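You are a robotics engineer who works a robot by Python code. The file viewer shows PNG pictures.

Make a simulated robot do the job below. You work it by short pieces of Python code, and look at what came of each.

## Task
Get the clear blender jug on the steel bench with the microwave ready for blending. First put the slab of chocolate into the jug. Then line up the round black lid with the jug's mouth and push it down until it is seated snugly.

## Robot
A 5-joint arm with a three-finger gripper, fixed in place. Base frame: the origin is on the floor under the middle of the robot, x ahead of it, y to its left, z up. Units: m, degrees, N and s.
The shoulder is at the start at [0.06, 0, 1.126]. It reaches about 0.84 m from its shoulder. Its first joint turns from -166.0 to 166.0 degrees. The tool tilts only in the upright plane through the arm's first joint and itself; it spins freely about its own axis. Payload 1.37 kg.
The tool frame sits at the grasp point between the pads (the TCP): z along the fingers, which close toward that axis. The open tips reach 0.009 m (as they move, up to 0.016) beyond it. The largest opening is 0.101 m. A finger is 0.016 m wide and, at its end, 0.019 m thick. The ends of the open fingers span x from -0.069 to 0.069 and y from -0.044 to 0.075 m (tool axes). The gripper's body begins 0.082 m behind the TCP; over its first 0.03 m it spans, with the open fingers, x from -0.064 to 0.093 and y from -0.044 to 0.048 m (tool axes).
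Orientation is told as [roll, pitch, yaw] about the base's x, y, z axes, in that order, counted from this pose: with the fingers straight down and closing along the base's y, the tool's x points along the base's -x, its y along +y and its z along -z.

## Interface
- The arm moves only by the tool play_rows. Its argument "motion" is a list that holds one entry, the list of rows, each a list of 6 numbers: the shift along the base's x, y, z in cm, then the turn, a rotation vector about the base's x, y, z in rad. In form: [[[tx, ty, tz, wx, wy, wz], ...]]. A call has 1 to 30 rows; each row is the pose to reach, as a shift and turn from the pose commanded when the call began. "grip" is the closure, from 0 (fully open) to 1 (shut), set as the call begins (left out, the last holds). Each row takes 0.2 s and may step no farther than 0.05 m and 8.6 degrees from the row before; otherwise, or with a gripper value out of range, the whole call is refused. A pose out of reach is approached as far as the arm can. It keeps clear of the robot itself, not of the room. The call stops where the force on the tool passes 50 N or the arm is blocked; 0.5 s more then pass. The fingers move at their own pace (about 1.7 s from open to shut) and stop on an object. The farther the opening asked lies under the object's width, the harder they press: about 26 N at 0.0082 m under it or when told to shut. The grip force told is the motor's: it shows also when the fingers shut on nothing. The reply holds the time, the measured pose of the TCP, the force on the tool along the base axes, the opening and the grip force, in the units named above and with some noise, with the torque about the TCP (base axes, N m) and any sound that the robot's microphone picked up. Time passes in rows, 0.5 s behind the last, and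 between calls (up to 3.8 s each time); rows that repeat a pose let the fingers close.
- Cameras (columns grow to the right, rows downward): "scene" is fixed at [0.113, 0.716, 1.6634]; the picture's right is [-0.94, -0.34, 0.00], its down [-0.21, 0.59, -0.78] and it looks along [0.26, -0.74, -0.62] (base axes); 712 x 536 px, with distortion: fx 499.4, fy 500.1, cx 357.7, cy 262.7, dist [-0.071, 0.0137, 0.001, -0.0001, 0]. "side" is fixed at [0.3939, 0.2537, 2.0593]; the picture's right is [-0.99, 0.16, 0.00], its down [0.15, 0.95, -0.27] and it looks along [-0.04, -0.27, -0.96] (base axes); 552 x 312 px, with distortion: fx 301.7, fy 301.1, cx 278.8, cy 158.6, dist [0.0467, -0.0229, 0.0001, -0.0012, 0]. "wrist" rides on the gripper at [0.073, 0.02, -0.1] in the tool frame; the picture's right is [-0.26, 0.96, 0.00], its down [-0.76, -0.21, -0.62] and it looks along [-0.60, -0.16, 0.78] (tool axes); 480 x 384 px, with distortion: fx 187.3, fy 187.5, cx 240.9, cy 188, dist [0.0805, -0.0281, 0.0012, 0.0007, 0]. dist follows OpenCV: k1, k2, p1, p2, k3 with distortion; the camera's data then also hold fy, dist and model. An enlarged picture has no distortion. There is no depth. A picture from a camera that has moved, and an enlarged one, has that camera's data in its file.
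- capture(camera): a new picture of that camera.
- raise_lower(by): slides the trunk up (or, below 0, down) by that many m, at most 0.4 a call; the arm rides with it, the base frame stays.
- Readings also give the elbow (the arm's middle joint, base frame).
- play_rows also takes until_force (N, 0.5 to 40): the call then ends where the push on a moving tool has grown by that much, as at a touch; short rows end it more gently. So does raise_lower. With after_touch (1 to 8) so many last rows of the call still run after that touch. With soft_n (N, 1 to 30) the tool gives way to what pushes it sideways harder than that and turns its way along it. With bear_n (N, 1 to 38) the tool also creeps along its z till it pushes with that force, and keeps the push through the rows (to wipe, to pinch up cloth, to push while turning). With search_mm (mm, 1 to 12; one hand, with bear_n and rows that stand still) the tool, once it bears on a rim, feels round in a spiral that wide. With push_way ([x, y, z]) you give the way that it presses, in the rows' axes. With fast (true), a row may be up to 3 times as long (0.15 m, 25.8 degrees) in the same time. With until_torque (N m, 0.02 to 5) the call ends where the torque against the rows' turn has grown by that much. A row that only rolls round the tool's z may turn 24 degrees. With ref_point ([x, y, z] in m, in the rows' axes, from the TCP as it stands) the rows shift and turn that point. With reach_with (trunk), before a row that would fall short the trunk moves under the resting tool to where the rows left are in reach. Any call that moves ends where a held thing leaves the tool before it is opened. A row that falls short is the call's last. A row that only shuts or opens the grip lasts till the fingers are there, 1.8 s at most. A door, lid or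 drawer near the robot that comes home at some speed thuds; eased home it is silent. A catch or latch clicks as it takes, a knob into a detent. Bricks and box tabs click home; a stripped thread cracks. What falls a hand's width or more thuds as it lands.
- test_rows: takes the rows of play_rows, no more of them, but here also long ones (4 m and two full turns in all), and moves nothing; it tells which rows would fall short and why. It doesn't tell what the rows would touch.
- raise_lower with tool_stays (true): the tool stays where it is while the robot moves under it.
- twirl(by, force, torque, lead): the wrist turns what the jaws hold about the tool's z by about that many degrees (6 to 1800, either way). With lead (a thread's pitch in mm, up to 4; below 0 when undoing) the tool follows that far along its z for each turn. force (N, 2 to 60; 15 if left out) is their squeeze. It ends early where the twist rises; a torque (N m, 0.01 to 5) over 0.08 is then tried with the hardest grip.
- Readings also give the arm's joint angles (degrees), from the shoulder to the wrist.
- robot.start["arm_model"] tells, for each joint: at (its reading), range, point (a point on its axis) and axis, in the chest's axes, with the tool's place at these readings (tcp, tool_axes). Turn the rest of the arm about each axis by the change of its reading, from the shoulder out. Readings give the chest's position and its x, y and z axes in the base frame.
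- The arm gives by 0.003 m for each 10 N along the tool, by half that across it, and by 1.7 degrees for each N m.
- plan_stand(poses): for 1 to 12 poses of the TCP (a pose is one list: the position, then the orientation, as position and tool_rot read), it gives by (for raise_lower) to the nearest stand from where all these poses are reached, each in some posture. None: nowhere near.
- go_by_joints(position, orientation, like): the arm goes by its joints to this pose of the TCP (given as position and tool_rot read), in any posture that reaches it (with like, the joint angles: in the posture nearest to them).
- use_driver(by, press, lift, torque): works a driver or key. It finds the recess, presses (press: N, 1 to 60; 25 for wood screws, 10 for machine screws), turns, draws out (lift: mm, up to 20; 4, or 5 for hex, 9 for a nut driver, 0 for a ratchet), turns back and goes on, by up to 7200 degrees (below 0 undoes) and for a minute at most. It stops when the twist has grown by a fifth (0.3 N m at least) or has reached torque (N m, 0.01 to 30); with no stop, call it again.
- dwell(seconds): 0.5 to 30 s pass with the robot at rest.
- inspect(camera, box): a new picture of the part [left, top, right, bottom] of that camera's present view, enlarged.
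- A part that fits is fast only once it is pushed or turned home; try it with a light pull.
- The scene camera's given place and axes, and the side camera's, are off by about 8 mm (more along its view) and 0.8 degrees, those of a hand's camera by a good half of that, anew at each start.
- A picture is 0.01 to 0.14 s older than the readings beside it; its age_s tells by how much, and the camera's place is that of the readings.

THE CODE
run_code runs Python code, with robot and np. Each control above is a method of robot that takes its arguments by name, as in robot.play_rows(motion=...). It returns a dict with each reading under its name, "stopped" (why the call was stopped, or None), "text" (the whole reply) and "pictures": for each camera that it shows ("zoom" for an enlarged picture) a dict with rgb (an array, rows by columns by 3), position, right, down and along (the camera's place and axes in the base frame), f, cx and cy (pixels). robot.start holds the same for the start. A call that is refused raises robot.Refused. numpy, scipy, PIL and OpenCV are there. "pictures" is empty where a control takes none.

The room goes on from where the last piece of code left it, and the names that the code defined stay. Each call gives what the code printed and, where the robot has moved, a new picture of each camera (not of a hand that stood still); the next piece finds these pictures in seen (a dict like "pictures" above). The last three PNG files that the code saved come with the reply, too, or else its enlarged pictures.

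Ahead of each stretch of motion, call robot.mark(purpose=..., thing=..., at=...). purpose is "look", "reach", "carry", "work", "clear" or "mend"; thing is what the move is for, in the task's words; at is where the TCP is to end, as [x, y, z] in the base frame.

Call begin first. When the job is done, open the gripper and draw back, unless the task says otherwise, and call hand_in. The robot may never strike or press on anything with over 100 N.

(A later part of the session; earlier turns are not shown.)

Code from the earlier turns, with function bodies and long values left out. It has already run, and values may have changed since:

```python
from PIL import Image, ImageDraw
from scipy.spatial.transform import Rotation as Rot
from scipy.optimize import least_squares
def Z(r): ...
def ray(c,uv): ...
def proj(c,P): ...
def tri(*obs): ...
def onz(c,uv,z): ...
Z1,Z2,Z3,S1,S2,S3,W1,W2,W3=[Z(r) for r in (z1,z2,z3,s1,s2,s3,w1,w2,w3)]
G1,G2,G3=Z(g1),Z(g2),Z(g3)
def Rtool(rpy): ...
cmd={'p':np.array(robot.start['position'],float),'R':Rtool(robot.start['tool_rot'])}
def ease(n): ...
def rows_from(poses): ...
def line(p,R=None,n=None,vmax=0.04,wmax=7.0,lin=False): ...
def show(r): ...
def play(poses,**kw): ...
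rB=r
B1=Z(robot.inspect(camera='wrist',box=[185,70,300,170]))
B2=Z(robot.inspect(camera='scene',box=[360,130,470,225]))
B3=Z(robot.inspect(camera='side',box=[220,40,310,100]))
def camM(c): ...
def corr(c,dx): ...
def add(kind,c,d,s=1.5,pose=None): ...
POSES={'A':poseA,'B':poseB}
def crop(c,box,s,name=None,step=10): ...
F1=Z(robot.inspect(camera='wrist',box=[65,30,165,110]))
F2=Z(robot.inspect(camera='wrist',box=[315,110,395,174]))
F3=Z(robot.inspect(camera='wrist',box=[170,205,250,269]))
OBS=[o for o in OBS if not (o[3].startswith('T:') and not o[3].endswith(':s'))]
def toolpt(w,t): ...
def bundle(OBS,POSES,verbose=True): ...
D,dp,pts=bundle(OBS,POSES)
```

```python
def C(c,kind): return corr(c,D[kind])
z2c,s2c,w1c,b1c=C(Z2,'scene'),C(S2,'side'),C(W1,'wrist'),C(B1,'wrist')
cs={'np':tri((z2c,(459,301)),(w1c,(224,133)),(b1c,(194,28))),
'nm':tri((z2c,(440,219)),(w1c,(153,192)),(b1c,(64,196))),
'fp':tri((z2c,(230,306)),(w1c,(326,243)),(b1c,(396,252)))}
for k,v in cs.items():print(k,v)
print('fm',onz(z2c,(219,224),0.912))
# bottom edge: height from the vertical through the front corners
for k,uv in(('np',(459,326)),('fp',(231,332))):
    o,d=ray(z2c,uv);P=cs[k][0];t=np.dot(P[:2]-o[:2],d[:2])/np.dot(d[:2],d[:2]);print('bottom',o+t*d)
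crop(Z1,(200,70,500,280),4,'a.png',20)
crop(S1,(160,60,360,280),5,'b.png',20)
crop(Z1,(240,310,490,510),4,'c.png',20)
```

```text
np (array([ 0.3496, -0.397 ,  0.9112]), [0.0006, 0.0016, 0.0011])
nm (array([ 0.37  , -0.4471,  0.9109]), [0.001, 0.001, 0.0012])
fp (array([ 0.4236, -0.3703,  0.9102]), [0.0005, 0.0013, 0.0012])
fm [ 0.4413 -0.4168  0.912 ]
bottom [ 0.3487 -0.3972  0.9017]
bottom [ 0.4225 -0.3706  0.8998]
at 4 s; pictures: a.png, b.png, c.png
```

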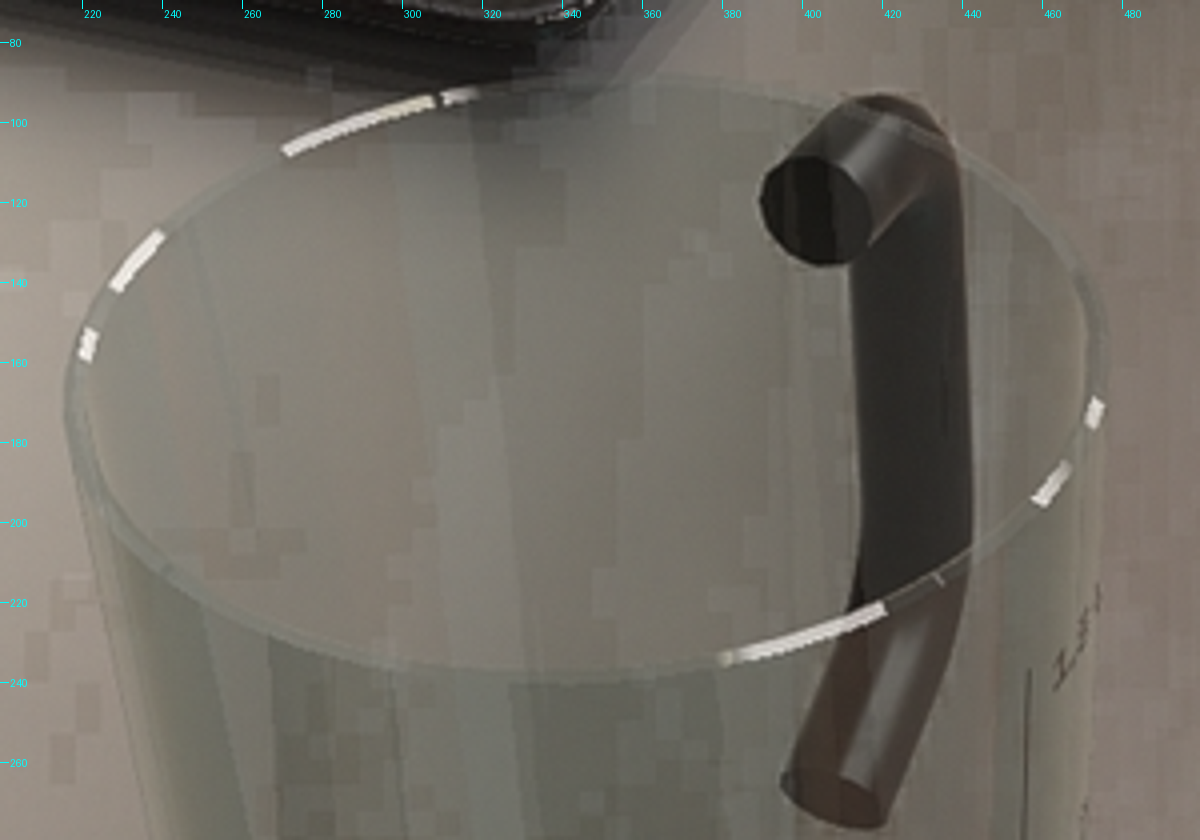

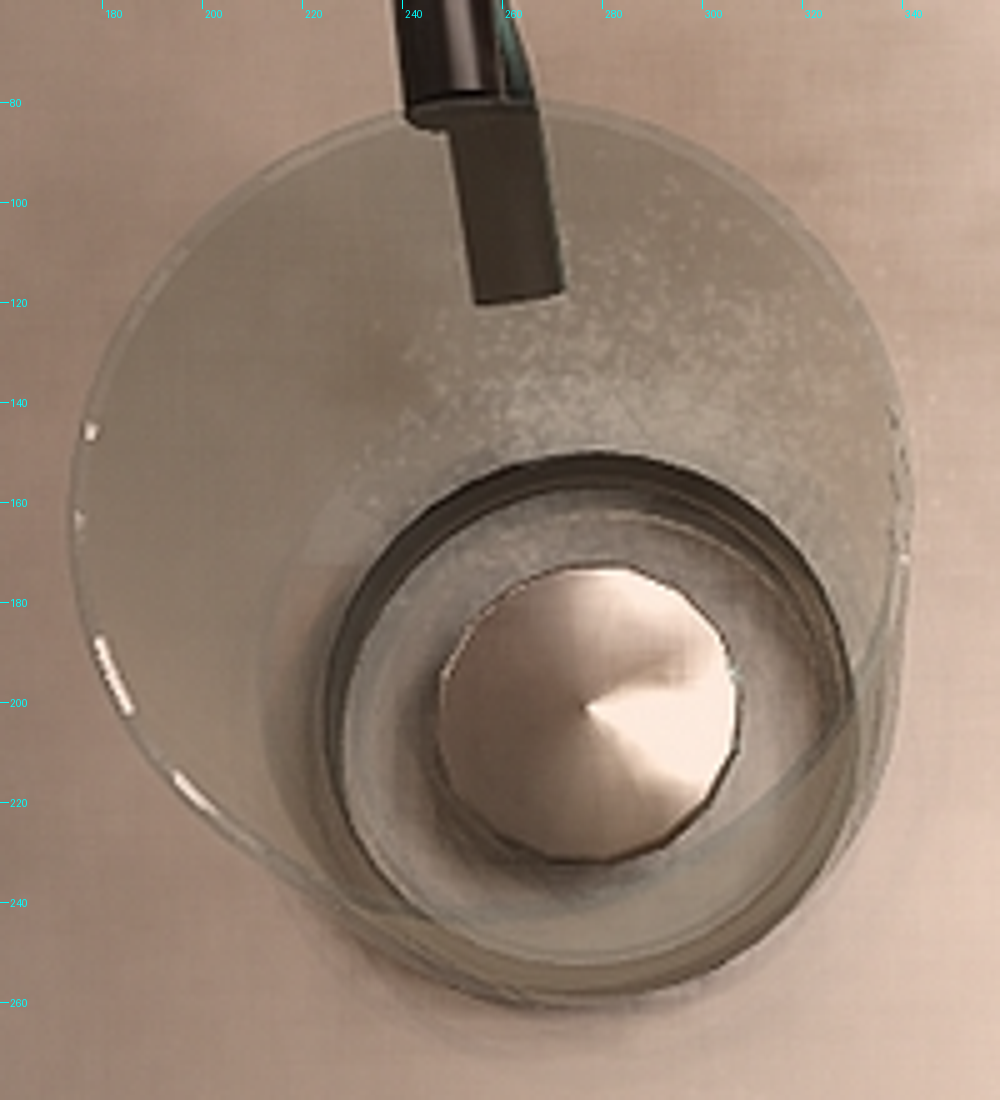

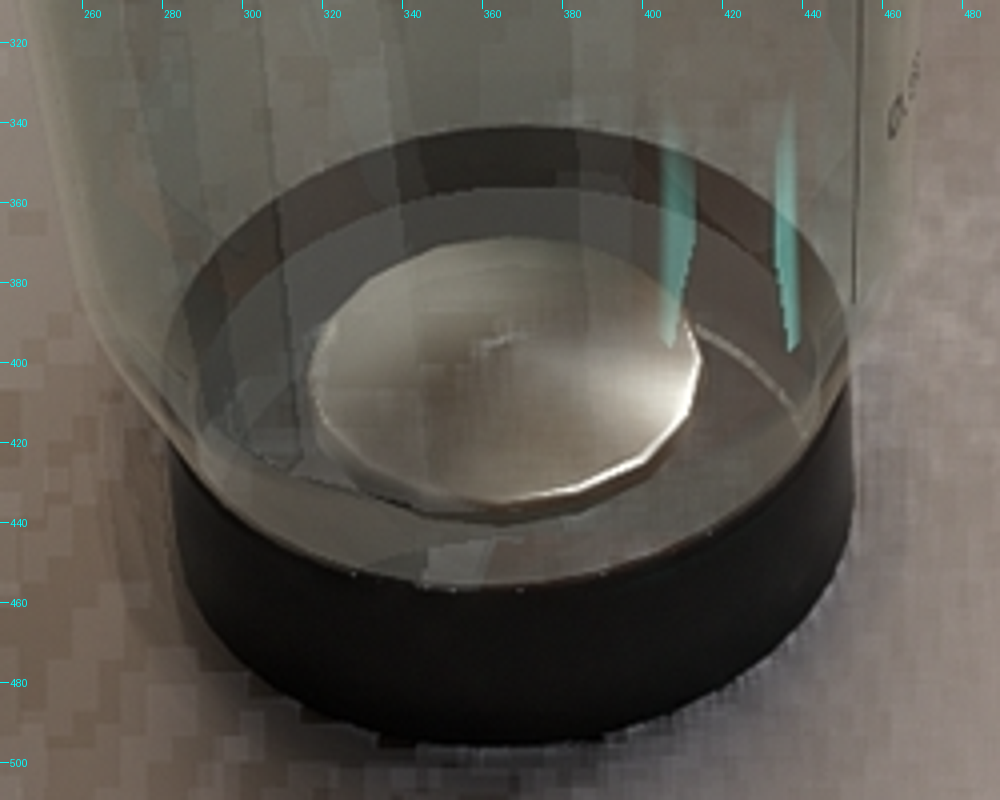

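```python
def circfit(obs,c0,r0,z0,fixz=False):
    def res(x):
        z=z0 if fixz else x[3];out=[]
        for c,uvs in obs:
            for uv in uvs:
                P=onz(c,uv,z);out.append(np.hypot(P[0]-x[0],P[1]-x[1])-x[2])
        return out
    s=least_squares(res,[c0[0],c0[1],r0,z0],x_scale=0.01)
    return s.x,float(np.sqrt(np.mean(s.fun**2)))
def px(box,s,L): return [(box[0]+u/s-0.5,box[1]+v/s-0.5) for u,v in L]
z1c,s1c,z3c,s3c,w3c=C(Z1,'scene'),C(S1,'side'),C(Z3,'scene'),C(S3,'side'),C(W3,'wrist')
rimZ=px((200,70),4,[(88,345),(137,260),(287,151),(365,119),(435,101),(650,82),(950,150),(1050,232),(1098,340),(1094,412),(1052,483),(935,577),(880,609),(800,637),(725,658),(560,676),(395,664),(170,572),(80,430)])
rimS=px((160,60),5,[(90,431),(78,520),(101,645),(129,708),(178,777),(205,806),(300,883),(480,920),(700,867),(840,728),(904,558),(896,415),(820,250),(680,138),(540,103),(330,141),(180,258)])
print('rim mid',circfit([(z1c,rimZ),(s1c,rimS)],(0.466,0.017),0.065,1.1))
footZ=px((240,310),4,[(174,530),(215,620),(300,692),(400,733),(500,745),(620,731),(740,675),(820,595),(853,510)])
print('foot bottom',circfit([(z1c,footZ)],(0.466,0.017),0.05,0.9005,True))
ftZ=px((240,310),4,[(163,370),(205,262),(300,180),(400,140),(520,125),(650,143),(760,200),(835,295),(790,470),(710,535),(605,575),(520,590),(455,590),(355,574),(235,510)])
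ftS=px((160,60),5,[(328,720),(345,620),(420,520),(520,463),(600,451),(700,470),(790,540),(845,650),(856,730),(820,860),(720,958),(590,995),(470,970),(360,860)])
print('foot top',circfit([(z1c,ftZ),(s1c,ftS)],(0.466,0.017),0.05,0.93))
crop(Z3,(130,100,570,490),3,'a.png',20)
crop(S3,(140,60,390,270),5,'b.png',20)
crop(W3,(90,50,400,350),4,'c.png',20)
```

```text
rim mid (array([0.4664, 0.0169, 0.0684, 1.1056]), 0.0005925347897643549)
foot bottom (array([0.4664, 0.0158, 0.0512, 0.9005]), 0.0005411931404790012)
foot top (array([0.466 , 0.0188, 0.0512, 0.9339]), 0.0012474645023036015)
at 4 s; pictures: a.png, b.png, c.png
```

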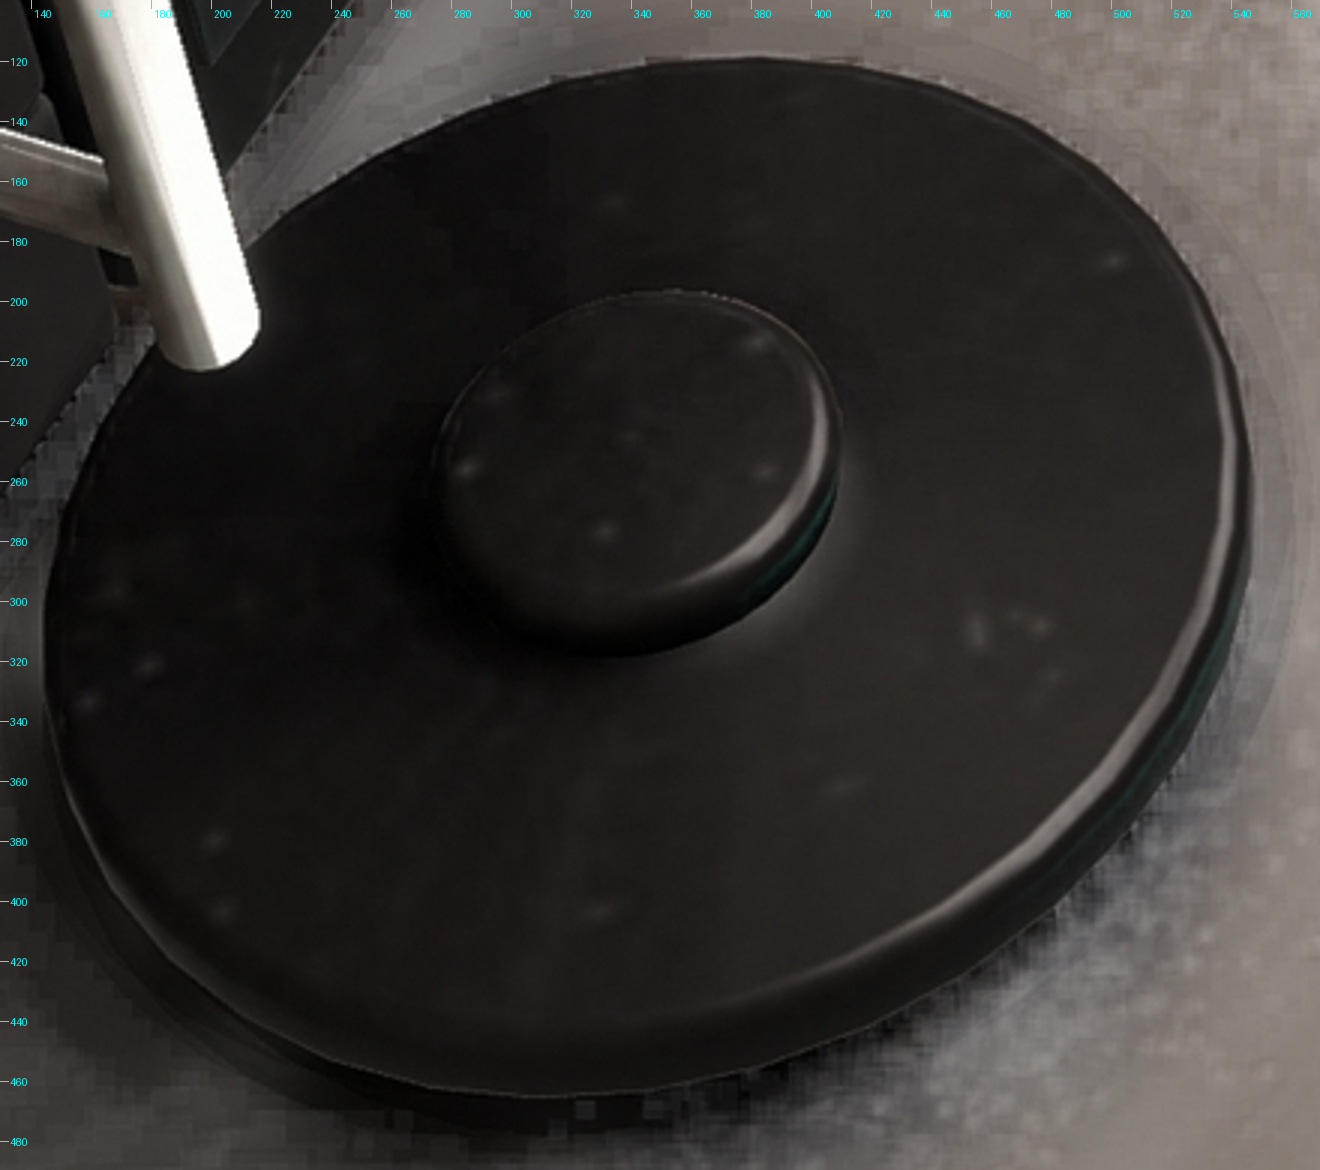

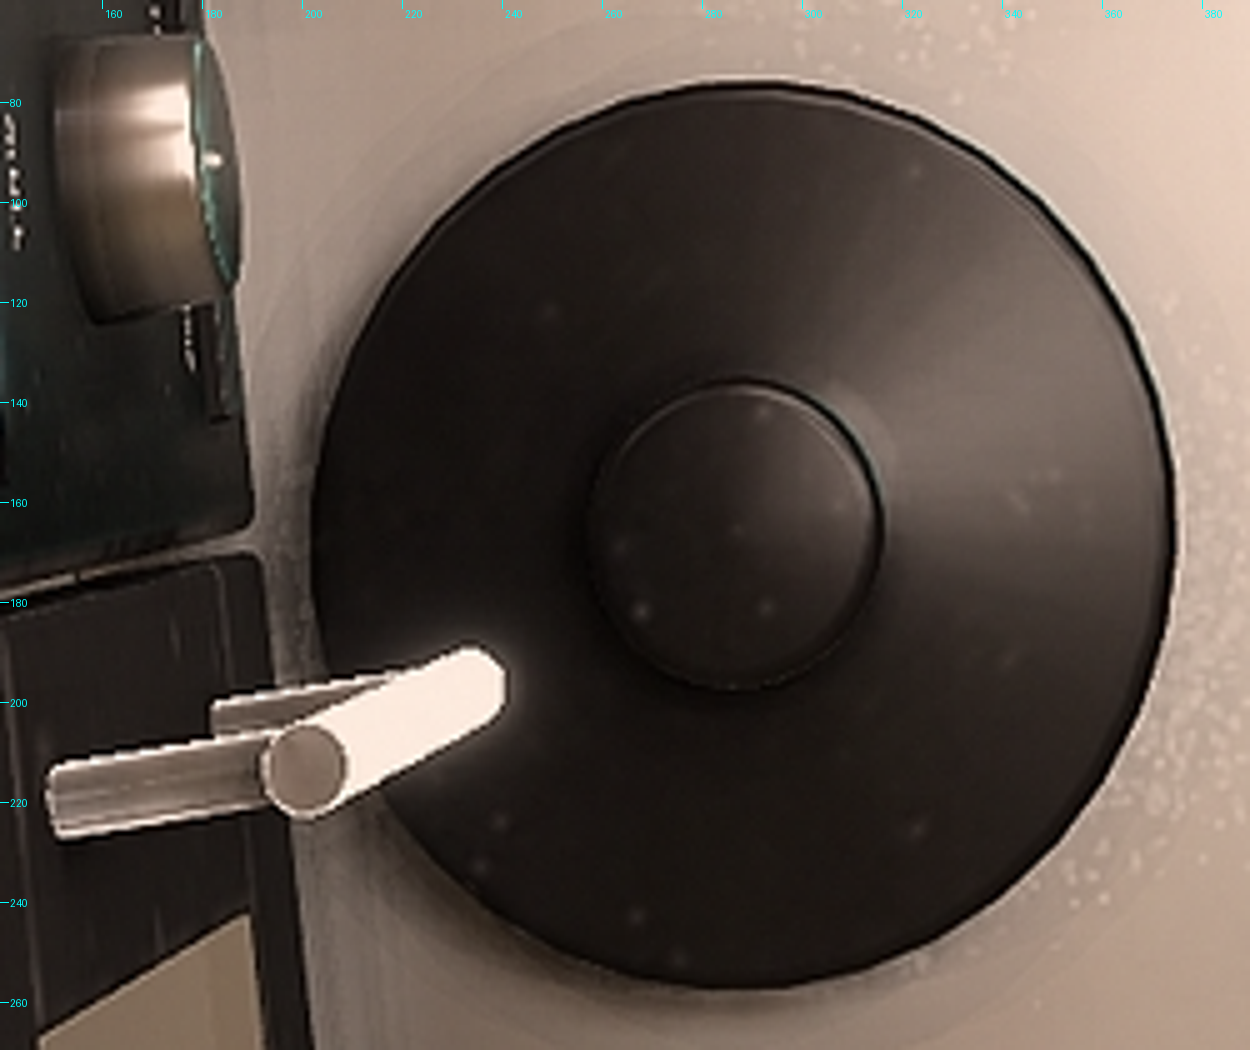

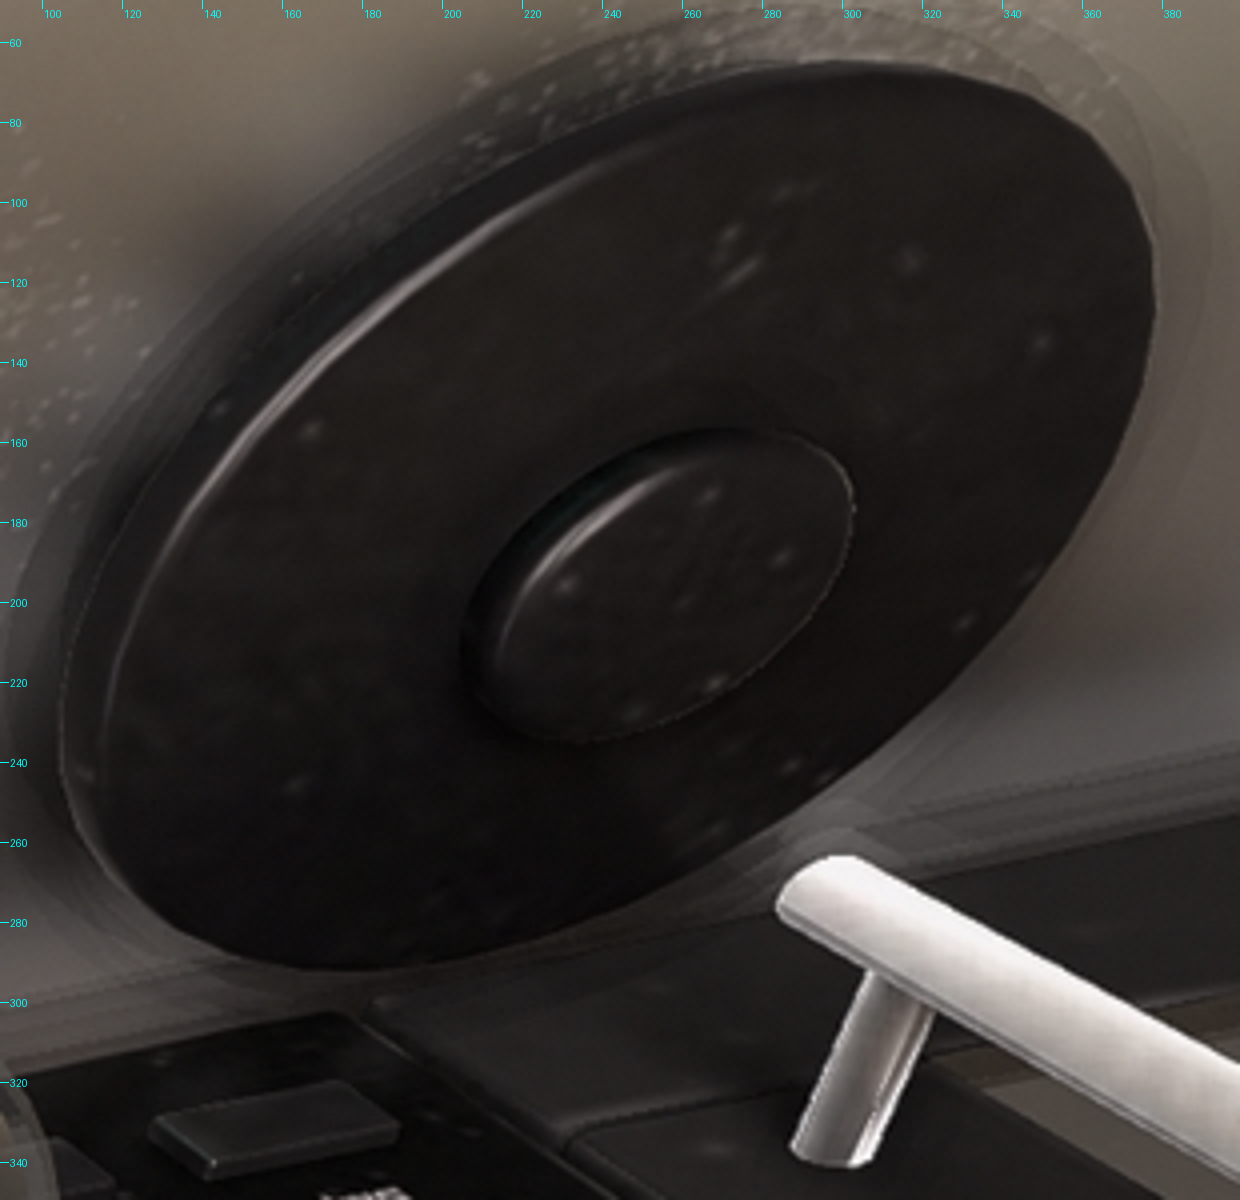

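```python
nm=['la','lb','lc','ld','le','lf','lg','lh','li','lj']
OBS=[o for o in OBS if o[3] not in('knob','hb','rimc','blade')]
add('scene',Z3,dict(zip(nm,px((130,100),3,[(760,342),(466,469),(604,532),(765,471),(630,436),(1113,261),(611,203),(148,665),(215,841),(601,911)]))),1.2)
add('side',S3,dict(zip(nm,px((140,60),5,[(765,412),(641,611),(766,608),(838,505),(740,530),(914,170),(548,311),(501,821),(637,917),(916,829)]))),0.8)
add('wrist',W3,dict(zip(nm,px((90,50),4,[(566,585),(713,683),(781,558),(710,495),(683,602),(311,430),(295,785),(791,766),(964,623),(1041,342)]))),1.0,'A')
add('scene',Z1,dict(blade=(363.5,394.5)),1.5);add('side',S1,dict(blade=(276.8,200.8)),1)
D,dp,pts=bundle(OBS,POSES)
z1c,s1c,z3c,s3c,w3c=C(Z1,'scene'),C(S1,'side'),C(Z3,'scene'),C(S3,'side'),C(W3,'wrist')
print('rim mid',circfit([(z1c,rimZ),(s1c,rimS)],(0.466,0.017),0.065,1.1))
lidS=px((140,60),5,[(311,540),(345,380),(430,228),(560,125),(740,80),(900,110),(1030,190),(1130,330),(1176,520),(1140,710),(1050,850),(900,958),(740,988),(570,950),(440,860)])
print('lid outer',circfit([(s3c,lidS)],(0.49,0.28),0.07,0.918,True))
knS=px((140,60),5,[(740,377),(830,408),(886,520),(850,630),(740,690),(630,645),(588,540),(630,420)])
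print('knob',circfit([(s3c,knS)],(0.49,0.28),0.02,0.932,True))
lo=px((130,100),3,[(330,1058),(430,1086),(550,1097),(700,1080),(870,1028),(1000,952),(1130,825),(1200,720),(1245,590)])
up=px((130,100),3,[(290,213),(450,118),(620,66),(760,57),(930,83),(1080,150)])
for z in (0.910,0.914,0.918,0.922):
    print(z,[round(float(np.mean([np.linalg.norm(onz(z3c,u,z)[:2]-pts['le'][:2]) for u in L])),4) for L in(lo,up)])
kl=px((130,100),3,[(530,638),(620,657),(700,640),(770,598),(815,545)])
for z in (0.922,0.926,0.93):
    print('knob low',z,round(float(np.mean([np.linalg.norm(onz(z3c,u,z)[:2]-pts['le'][:2]) for u in kl])),4))
```

```text
cost 21.68565588758614 208
scene [-0.0071 -0.0004  0.    ] [-0.464  -0.1399  0.3703]
side [-0.001   0.0026  0.0016] [-0.0701 -0.4903 -0.2709]
wrist [0.0083 0.0024 0.0115] [-0.5693  0.4936 -0.1403]
[ 0.0455 -0.0926  0.0585  0.0066  0.0054  0.078   0.0081 -0.0039]
{'A': (array([ 0.0002, -0.0002,  0.0002]), array([-0.0482, -0.0111,  0.0208])), 'B': (array([-0.0004,  0.0001, -0.0002]), array([-0.0178, -0.0816,  0.0666]))}
blade [0.4668 0.0172 0.9344] [0.0015 0.0021 0.0027]
c_fm [ 0.4255 -0.4115  0.9176] [0.001  0.0011 0.002 ]
c_fp [ 0.4145 -0.3849  0.918 ] [0.001  0.0011 0.0019]
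c_mm [ 0.4014 -0.4215  0.9175] [0.001  0.0012 0.002 ]
c_mp [ 0.3901 -0.3943  0.9181] [0.0009 0.0011 0.0019]
c_nm [ 0.3771 -0.4308  0.9179] [0.0009 0.0012 0.002 ]
c_np [ 0.366  -0.4042  0.9179] [0.0009 0.0011 0.0019]
dh [ 0.324  -0.5014  0.788 ] [0.0015 0.0047 0.0041]
ht [0.5348 0.2965 1.1413] [0.0022 0.0027 0.0029]
la [0.4835 0.2611 0.9395] [0.0018 0.0024 0.0022]
lb [0.5082 0.2896 0.9392] [0.0019 0.0026 0.0023]
lc [0.4875 0.2923 0.9396] [0.0018 0.0026 0.0023]
ld [0.4734 0.278  0.9396] [0.0018 0.0025 0.0022]
le [0.4908 0.2793 0.9404] [0.0018 0.0025 0.0023]
lf [0.454  0.226  0.9255] [0.0017 0.0023 0.0022]
lg [0.5189 0.2396 0.9262] [0.0018 0.0024 0.0023]
lh [0.5369 0.3196 0.9259] [0.002  0.0027 0.0023]
li [0.5162 0.338  0.9256] [0.002  0.0027 0.0023]
lj [0.4681 0.3312 0.926 ] [0.0019 0.0027 0.0023]
[('wrist', 'T:B:330O+', [0.3, -3.1]), ('side', 'T:A:90O+', [3.4, 1.6])]
rim mid (array([0.4661, 0.0173, 0.0683, 1.1062]), 0.0006027246083590517)
lid outer (array([0.4912, 0.2793, 0.0736, 0.918 ]), 0.00036762793969223416)
knob (array([0.4915, 0.2796, 0.0252, 0.932 ]), 0.00022243443643005345)
0.91 [0.0712, 0.0834]
0.914 [0.0732, 0.0803]
0.918 [0.0753, 0.0772]
0.922 [0.0775, 0.0742]
knob low 0.922 0.0194
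knob low 0.926 0.0217
knob low 0.93 0.0241
at 4 s; pictures: none, as the robot has not moved
```

```python
u=np.array([np.cos(np.radians(21.5)),np.sin(np.radians(21.5)),0])
cc=np.mean([pts[k] for k in pts if k.startswith('c_')],0);print(cc)
tgt=np.r_[(cc-0.002*u)[:2],0.9175]
off=np.array(rB['position'])-cmd['p'];print('off',off,tgt)
Rg=Rtool([0,0,-8.5])
p0=cmd['p'].copy();goal=tgt-off*0.7
ss=ease(8);P=[]
for s in ss:
    h=min(1,s/0.6);h=h*(2-h)
    P.append((np.r_[p0[:2]+(goal-p0)[:2]*h,p0[2]+(goal-p0)[2]*s],Rtool([0,0,-10+1.5*h])))
robot.mark(purpose='reach',thing='slab of chocolate',at=[float(x) for x in tgt])
r=play(P,grip=0.12)
rC=r
C1=Z(robot.inspect(camera='scene',box=[365,160,455,235]))
C2=Z(robot.inspect(camera='wrist',box=[110,60,370,270]))
```

```text
[ 0.3957 -0.4079  0.9178]
off [ 0.001  -0.0006  0.0011] [ 0.3939 -0.4086  0.9175]
clock: 5.9
position: [0.3951, -0.41, 0.9161]
tool_rot: [0.0, 0.0, -8.8]
ft_force: [0.6, 0.3, -0.5]
wrist_torque: [0.0, -0.01, 0.01]
opening: 0.0869
grasp_force: 1.3
joint angles: [50.7, 56.0, 0.0, 72.2, 0.0, 51.8, -41.9]
elbow: [0.2483, -0.2328, 1.2871]
joints allow a turn about the tool's z of: [210.0, -130.0]
trunk travel left (down, up): [-0.525, 0.065]
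chest position: [-0.0008, -0.0002, 1.1263]
chest axes: [[1.0, 0.0, 0.0001], [0.0, 1.0, 0.0005], [-0.0001, -0.0005, 1.0]]
at 6 s; pictures: scene, wrist, side, 024_zoom.png, 025_zoom.png
```

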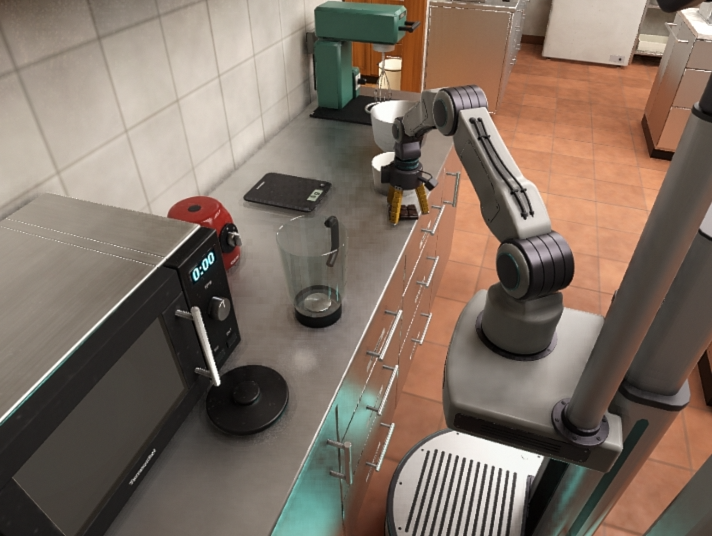

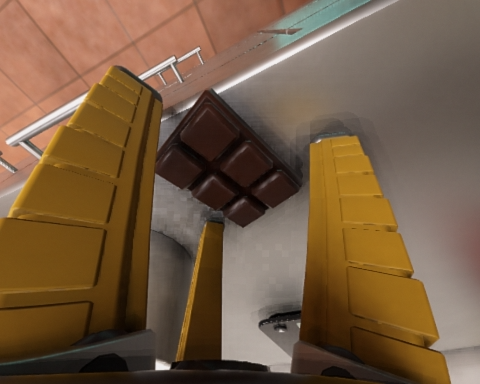

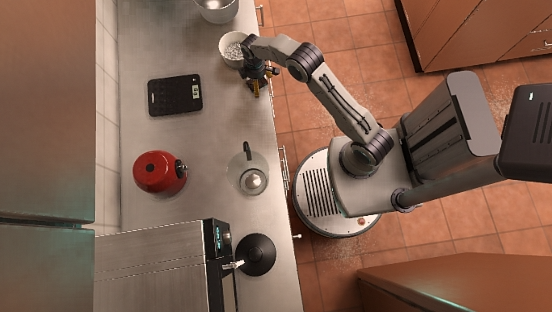

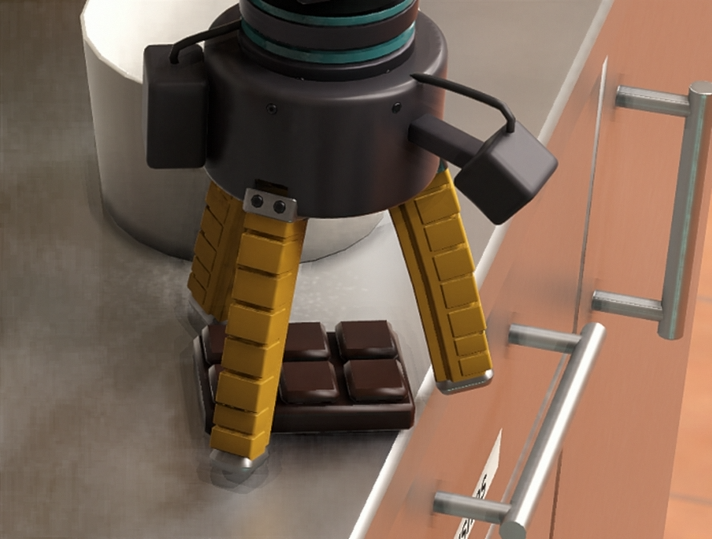

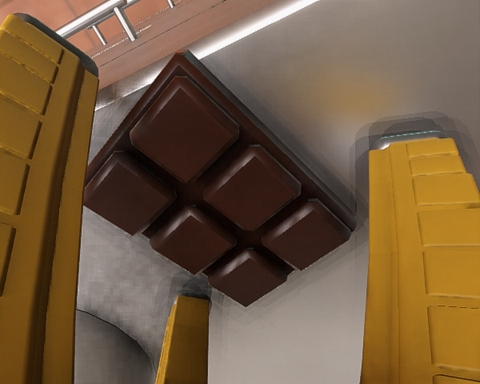

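```python
POSES['C']=(np.array(rC['position']),Rtool(rC['tool_rot']))
add('wrist',C2,dict(c_np=(183,128),c_nm=(128,192),c_mp=(252,189),c_mm=(193,240),c_fp=(306,236),c_fm=(248,278)),2,'C')
add('scene',C1,{'T:C:s':(268,204)},1.5)
D,dp,pts=bundle(OBS,POSES)
cc=np.mean([pts[k] for k in pts if k.startswith('c_')],0)
v=np.array([-u[1],u[0],0])
e=cc-(POSES['C'][0]+dp['C'][:3]);print(cc,'along',e@u,'across',e@v,'z',e[2],'cmd',cmd['p'])
```

```text
cost 35.11509586131953 228
scene [-0.0077 -0.0014  0.    ] [-0.5374 -0.1014  0.3634]
side [-0.0022  0.0025  0.0015] [-0.117  -0.3942 -0.2918]
wrist [0.0083 0.0029 0.0113] [-0.4477  0.5228 -0.1252]
[ 0.0456 -0.0918  0.0586  0.0065  0.0055  0.0782  0.0079 -0.0038]
{'A': (array([ 0.0003, -0.0001,  0.0003]), array([ 0.0229, -0.0294,  0.014 ])), 'B': (array([-0.0008,  0.001 , -0.0003]), array([ 0.1045, -0.0259,  0.068 ])), 'C': (array([ 0.0003, -0.0009,  0.0001]), array([-0.1463, -0.0792,  0.0569]))}
blade [0.4662 0.0183 0.9352] [0.0014 0.0018 0.0026]
c_fm [ 0.4248 -0.4102  0.9175] [0.0008 0.0008 0.0018]
c_fp [ 0.4139 -0.3839  0.9177] [0.0008 0.0008 0.0017]
c_mm [ 0.4007 -0.4202  0.9173] [0.0008 0.0009 0.0018]
c_mp [ 0.3895 -0.3933  0.918 ] [0.0007 0.0008 0.0018]
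c_nm [ 0.3764 -0.4294  0.9175] [0.0007 0.0009 0.0019]
c_np [ 0.3653 -0.4031  0.9178] [0.0007 0.0008 0.0018]
dh [ 0.3233 -0.4998  0.7882] [0.0013 0.0046 0.004 ]
ht [0.5344 0.2972 1.1421] [0.0021 0.0024 0.0028]
la [0.4829 0.2621 0.9406] [0.0017 0.0021 0.0021]
lb [0.5075 0.2905 0.9404] [0.0018 0.0022 0.0021]
lc [0.4868 0.2932 0.9408] [0.0018 0.0022 0.0021]
ld [0.4728 0.2789 0.9408] [0.0017 0.0021 0.0021]
le [0.4902 0.2802 0.9415] [0.0017 0.0021 0.0021]
lf [0.4534 0.227  0.9266] [0.0016 0.0019 0.0021]
lg [0.5183 0.2405 0.9272] [0.0017 0.002  0.0021]
lh [0.5362 0.3205 0.9271] [0.0019 0.0022 0.0022]
li [0.5155 0.3388 0.9269] [0.0019 0.0023 0.0022]
lj [0.4674 0.3322 0.9273] [0.0018 0.0023 0.0022]
[('wrist', 'T:B:330O+', [2.1, -4.4]), ('wrist', 'T:B:210I+', [2.0, -3.1]), ('side', 'T:A:90O+', [3.5, 1.2]), ('wrist', 'c_nm', [-2.5, 3.1]), ('scene', 'T:C:s', [-1.6, -3.8])]
[ 0.3951 -0.4067  0.9176] along 0.0012715439232660556 across 0.004015422149283539 z 0.001469588581706871 cmd [ 0.3932 -0.4082  0.9167]
at 6 s; pictures: none, as the robot has not moved
```

```python
c2c=C(C2,'wrist')
q=np.array([onz(c2c,uv,0.9176) for uv in[(183,128),(128,192),(252,189),(193,240),(306,236),(248,278)]])
e=q.mean(0)-POSES['C'][0];print(e@u,e@v)
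t=cmd['p']+0.0035*v-0.0007*u+np.array([0,0,0.0005])
robot.mark(purpose='reach',thing='slab of chocolate',at=[float(x) for x in t])
r=play([(t,cmd['R'])]*7,grip=1.0)
C3=Z(robot.inspect(camera='scene',box=[365,160,455,235]))
C4=Z(robot.inspect(camera='wrist',box=[110,60,370,270]))
```

```text
0.0010428416099466258 0.004533716959979528
clock: 7.4
position: [0.3925, -0.4065, 0.917]
tool_rot: [0.0, 0.0, -8.8]
ft_force: [0.6, 0.2, 0.4]
mean force: [-0.01, 0.22, 0.58]
wrist_torque: [0.0, 0.05, 0.02]
opening: 0.0622
grasp_force: 24.3
joint angles: [50.7, 55.4, 0.0, 73.4, 0.0, 51.1, -42.0]
elbow: [0.2478, -0.2297, 1.2883]
joints allow a turn about the tool's z of: [210.0, -130.0]
trunk travel left (down, up): [-0.525, 0.065]
chest position: [-0.0009, -0.0, 1.1263]
chest axes: [[1.0, 0.0, 0.0002], [0.0, 1.0, 0.0004], [-0.0002, -0.0004, 1.0]]
at 7 s; pictures: scene, wrist, side, 028_zoom.png, 029_zoom.png
```

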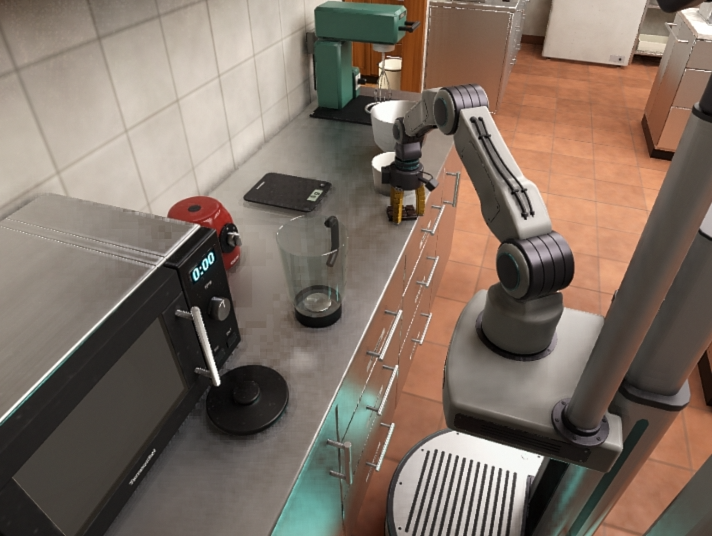

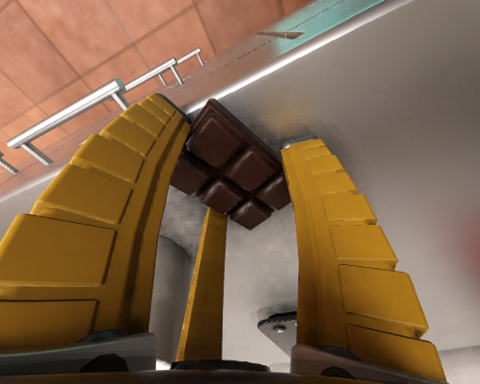

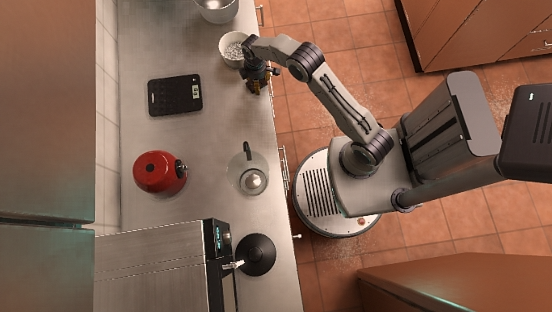

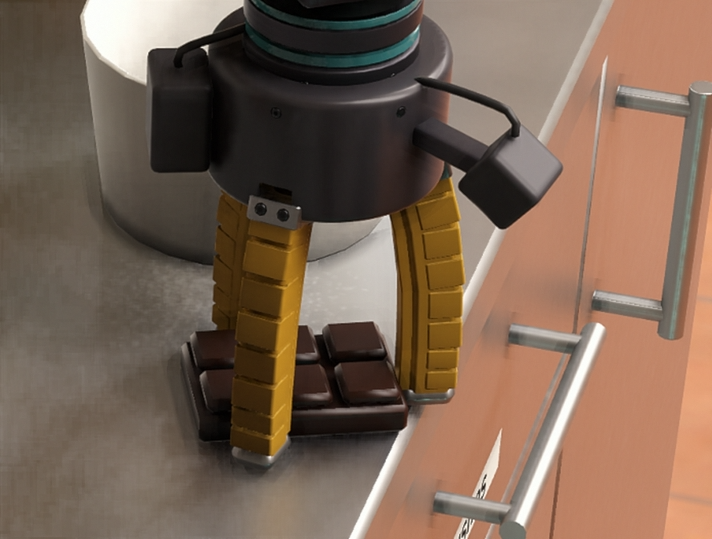

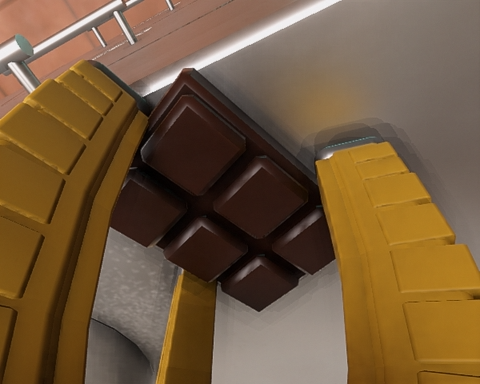

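```python
rD=r
def bez(ctrl,s):
    c=[np.array(x,float) for x in ctrl]
    while len(c)>1: c=[a*(1-s)+b*s for a,b in zip(c[:-1],c[1:])]
    return c[0]
def curve(ctrl,yaw1,n,y0=0.1,y1=0.95,prof=None):
    S=np.linspace(0,1,400);Q=np.array([bez(ctrl,s) for s in S]);L=np.r_[0,np.cumsum(np.linalg.norm(np.diff(Q,axis=0),axis=1))]
    t=np.arange(1,n+1)/n
    if prof is None:
        tt=np.linspace(0,1,1001);vel=np.clip(np.minimum(tt,1-tt)/0.3,0,1);vel=0.5-0.5*np.cos(np.pi*vel)+0.05;cs=np.cumsum(vel);cs=(cs-cs[0])/(cs[-1]-cs[0]);f=np.interp(t,tt,cs)
    else: f=prof
    w=Rot.from_matrix(Rtool([0,0,yaw1])@cmd['R'].T).as_rotvec();out=[]
    for a in f:
        p=np.array([np.interp(a*L[-1],L,Q[:,i]) for i in range(3)])
        g=np.clip((a-y0)/(y1-y0),0,1);g=g*g*(3-2*g)
        out.append((p,Rot.from_rotvec(w*g).as_matrix()@cmd['R']))
    return out
def steps(P):
    ps=np.array([cmd['p']]+[p for p,_ in P]);Rs=[cmd['R']]+[R for _,R in P]
    return np.linalg.norm(np.diff(ps,axis=0),axis=1).max(),max(np.degrees(Rot.from_matrix(a@b.T).magnitude()) for a,b in zip(Rs[1:],Rs[:-1]))
p0=cmd['p'].copy();goal=np.array([0.465,0.0185,1.155])
P=curve([p0,p0+[0,0,0.16],[0.42,-0.33,1.22],[0.465,-0.03,1.24],goal],45,24)
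print(steps(P));print(np.array([p for p,_ in P]))
print(robot.test_rows(motion=[rows_from(P)])['text'])
# finger outline in its own plane
c3c=C(C3,'scene');pD,RD=np.array(rD['position']),Rtool(rD['tool_rot'])
a=np.radians(330);er=RD@np.array([np.cos(a),np.sin(a),0]);et=RD@np.array([-np.sin(a),np.cos(a),0])
for uv in[(454,180),(460,225),(464,270),(462,320),(458,365),(455,395),(410,400),(412,300)]:
    o,d=ray(c3c,uv);t=((pD+0.008*et-o)@et)/(d@et);X=o+t*d-pD;print(uv,round(X@er,4),round(X[2],4))
```

```text
(np.float64(0.03536868317036184), np.float64(5.497994605393146))
[[ 0.3913 -0.4052  0.9195]
 [ 0.3913 -0.4051  0.9248]
 [ 0.3914 -0.4048  0.9357]
 [ 0.3918 -0.4036  0.9535]
 [ 0.3928 -0.4004  0.9783]
 [ 0.3948 -0.3937  1.0084]
 [ 0.398  -0.3821  1.0407]
 [ 0.4021 -0.3658  1.0718]
 [ 0.407  -0.345   1.1   ]
 [ 0.4124 -0.3204  1.1248]
 [ 0.4181 -0.2927  1.1459]
 [ 0.424  -0.2625  1.1635]
 [ 0.4299 -0.2306  1.1775]
 [ 0.4358 -0.1974  1.1881]
 [ 0.4415 -0.1632  1.1954]
 [ 0.447  -0.1285  1.1994]
 [ 0.4523 -0.0936  1.1999]
 [ 0.457  -0.0597  1.1964]
 [ 0.4607 -0.03    1.189 ]
 [ 0.4632 -0.0074  1.1791]
 [ 0.4645  0.007   1.1689]
 [ 0.4649  0.0144  1.1611]
 [ 0.465   0.0174  1.1569]
 [ 0.465   0.0185  1.155 ]]
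every row is in reach
(454, 180) 0.0479 0.0821
(460, 225) 0.0517 0.063
(464, 270) 0.0547 0.0435
(462, 320) 0.0557 0.0215
(458, 365) 0.0558 0.0013
(455, 395) 0.0557 -0.0124
(410, 400) 0.0385 -0.0142
(412, 300) 0.0361 0.0308
at 7 s; pictures: scene, wrist, side
```

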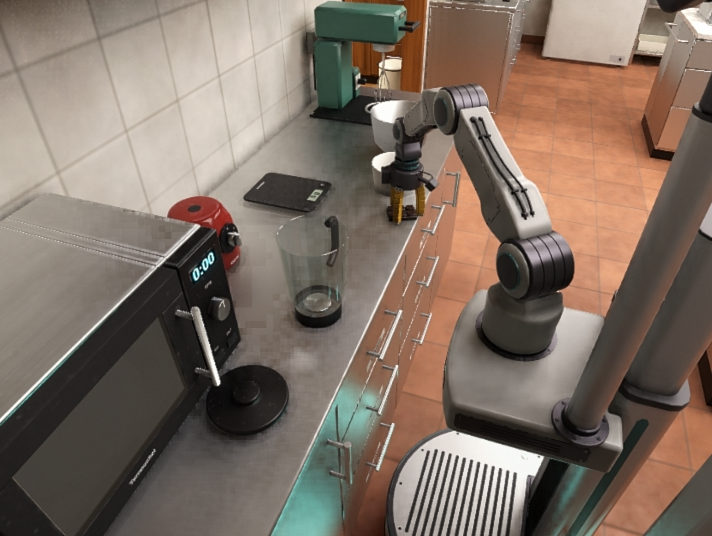

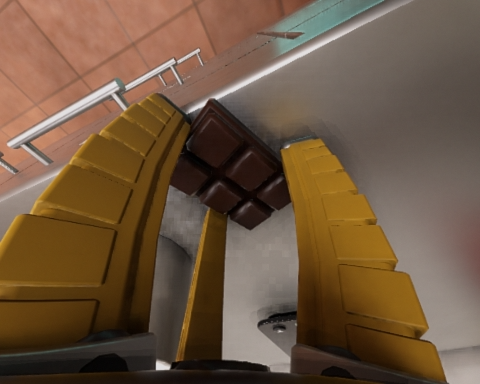

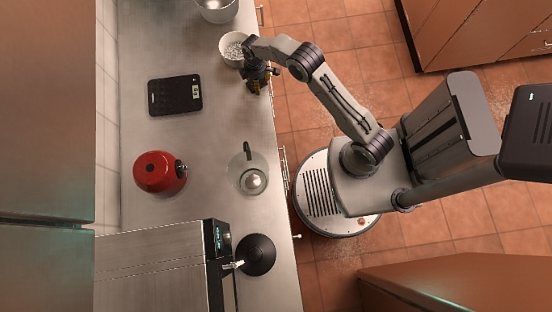

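```python
robot.mark(purpose='carry',thing='slab of chocolate',at=[0.466,0.018,1.07])
r=play(P);rE=r;seenE=r['pictures']
E1=Z(robot.inspect(camera='scene',box=[240,130,390,335]))
E2=Z(robot.inspect(camera='side',box=[200,120,300,210]))
E3=Z(robot.inspect(camera='wrist',box=[80,20,400,290]))
```

```text
clock: 10.6
position: [0.428, -0.2471, 1.172]
tool_rot: [-0.2, -0.2, 18.8]
ft_force: [0.0, 0.0, -0.2]
wrist_torque: [0.04, 0.03, 0.02]
opening: 0.0539
grasp_force: 3.0
joint angles: [33.7, 25.2, 0.0, 74.5, 0.0, 79.9, -52.6]
elbow: [0.2068, -0.0988, 1.4168]
joints allow a turn about the tool's z of: [220.0, -120.0]
trunk travel left (down, up): [-0.525, 0.065]
chest position: [-0.0008, -0.0004, 1.1263]
chest axes: [[1.0, 0.0001, 0.0001], [-0.0001, 1.0, 0.0006], [-0.0001, -0.0006, 1.0]]
heard: thud
stopped in row 14: the held thing left the tool; the commanded pose is now the measured one
at 11 s; pictures: scene, wrist, side, 034_zoom.png, 035_zoom.png, 036_zoom.png
```

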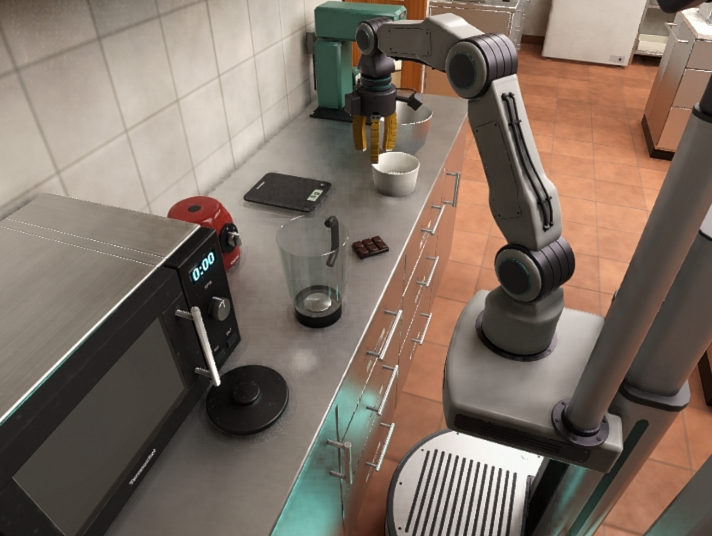

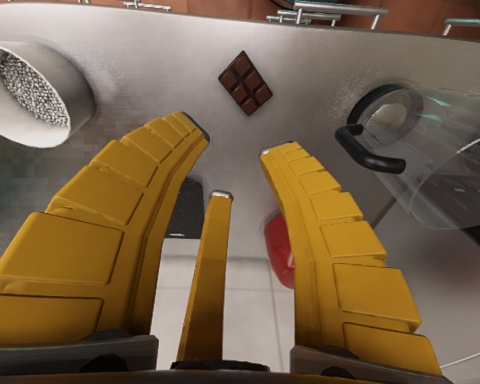

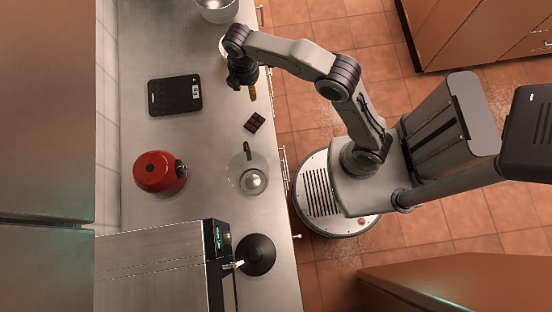

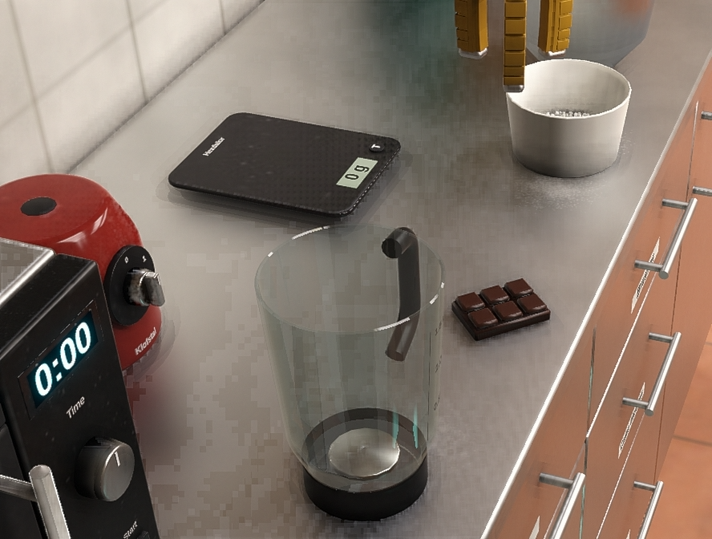

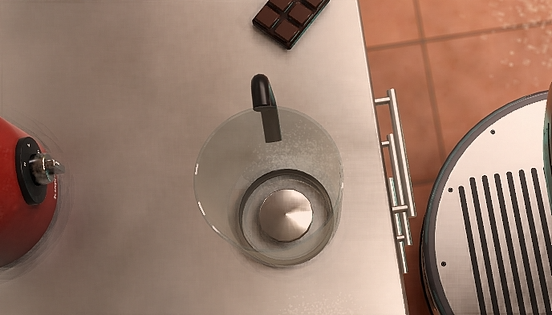

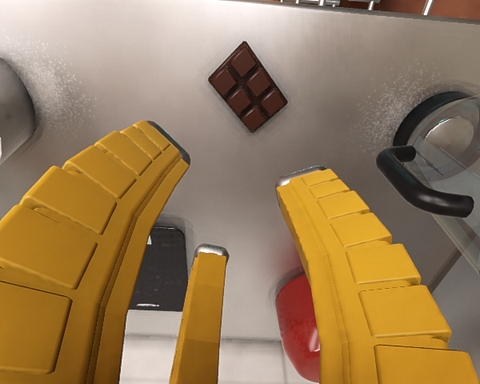

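```python
c4c=C(C4,'wrist')
q=np.array([onz(c4c,uv,0.9176) for uv in[(197,144),(261,201),(207,250),(259,283)]])
for x in q: e=x-pD;print('grip: along',round(e@u,4),'across',round(e@v,4))
q=np.array([onz(c2c,uv,0.9176) for uv in[(183,128),(252,189),(193,240),(248,278)]])
for x in q: e=x-pD;print('before: along',round(e@u,4),'across',round(e@v,4))
crop(C3,(160,290,480,480),4,'a.png',20)
crop(C4,(60,40,420,330),3,'b.png',20)
H1=Z(robot.inspect(camera='wrist',box=[205,45,290,122]))
H2=Z(robot.inspect(camera='scene',box=[330,215,415,280]))
H3=Z(robot.inspect(camera='side',box=[215,95,295,150]))
im=Image.new('RGB',(1200,900));im.paste(Image.fromarray(H1['rgb']),(0,0));im.paste(Image.fromarray(H2['rgb']),(480,0));im.paste(Image.fromarray(H3['rgb']),(0,540));im.save('c.png')
```

```text
grip: along -0.0194 across 0.0158
grip: along 0.0068 across 0.0153
grip: along 0.0082 across -0.0115
grip: along 0.033 across -0.0104
before: along -0.0242 across 0.0141
before: along 0.0021 across 0.0139
before: along 0.0024 across -0.0136
before: along 0.0283 across -0.0134
at 11 s; pictures: a.png, b.png, c.png
```

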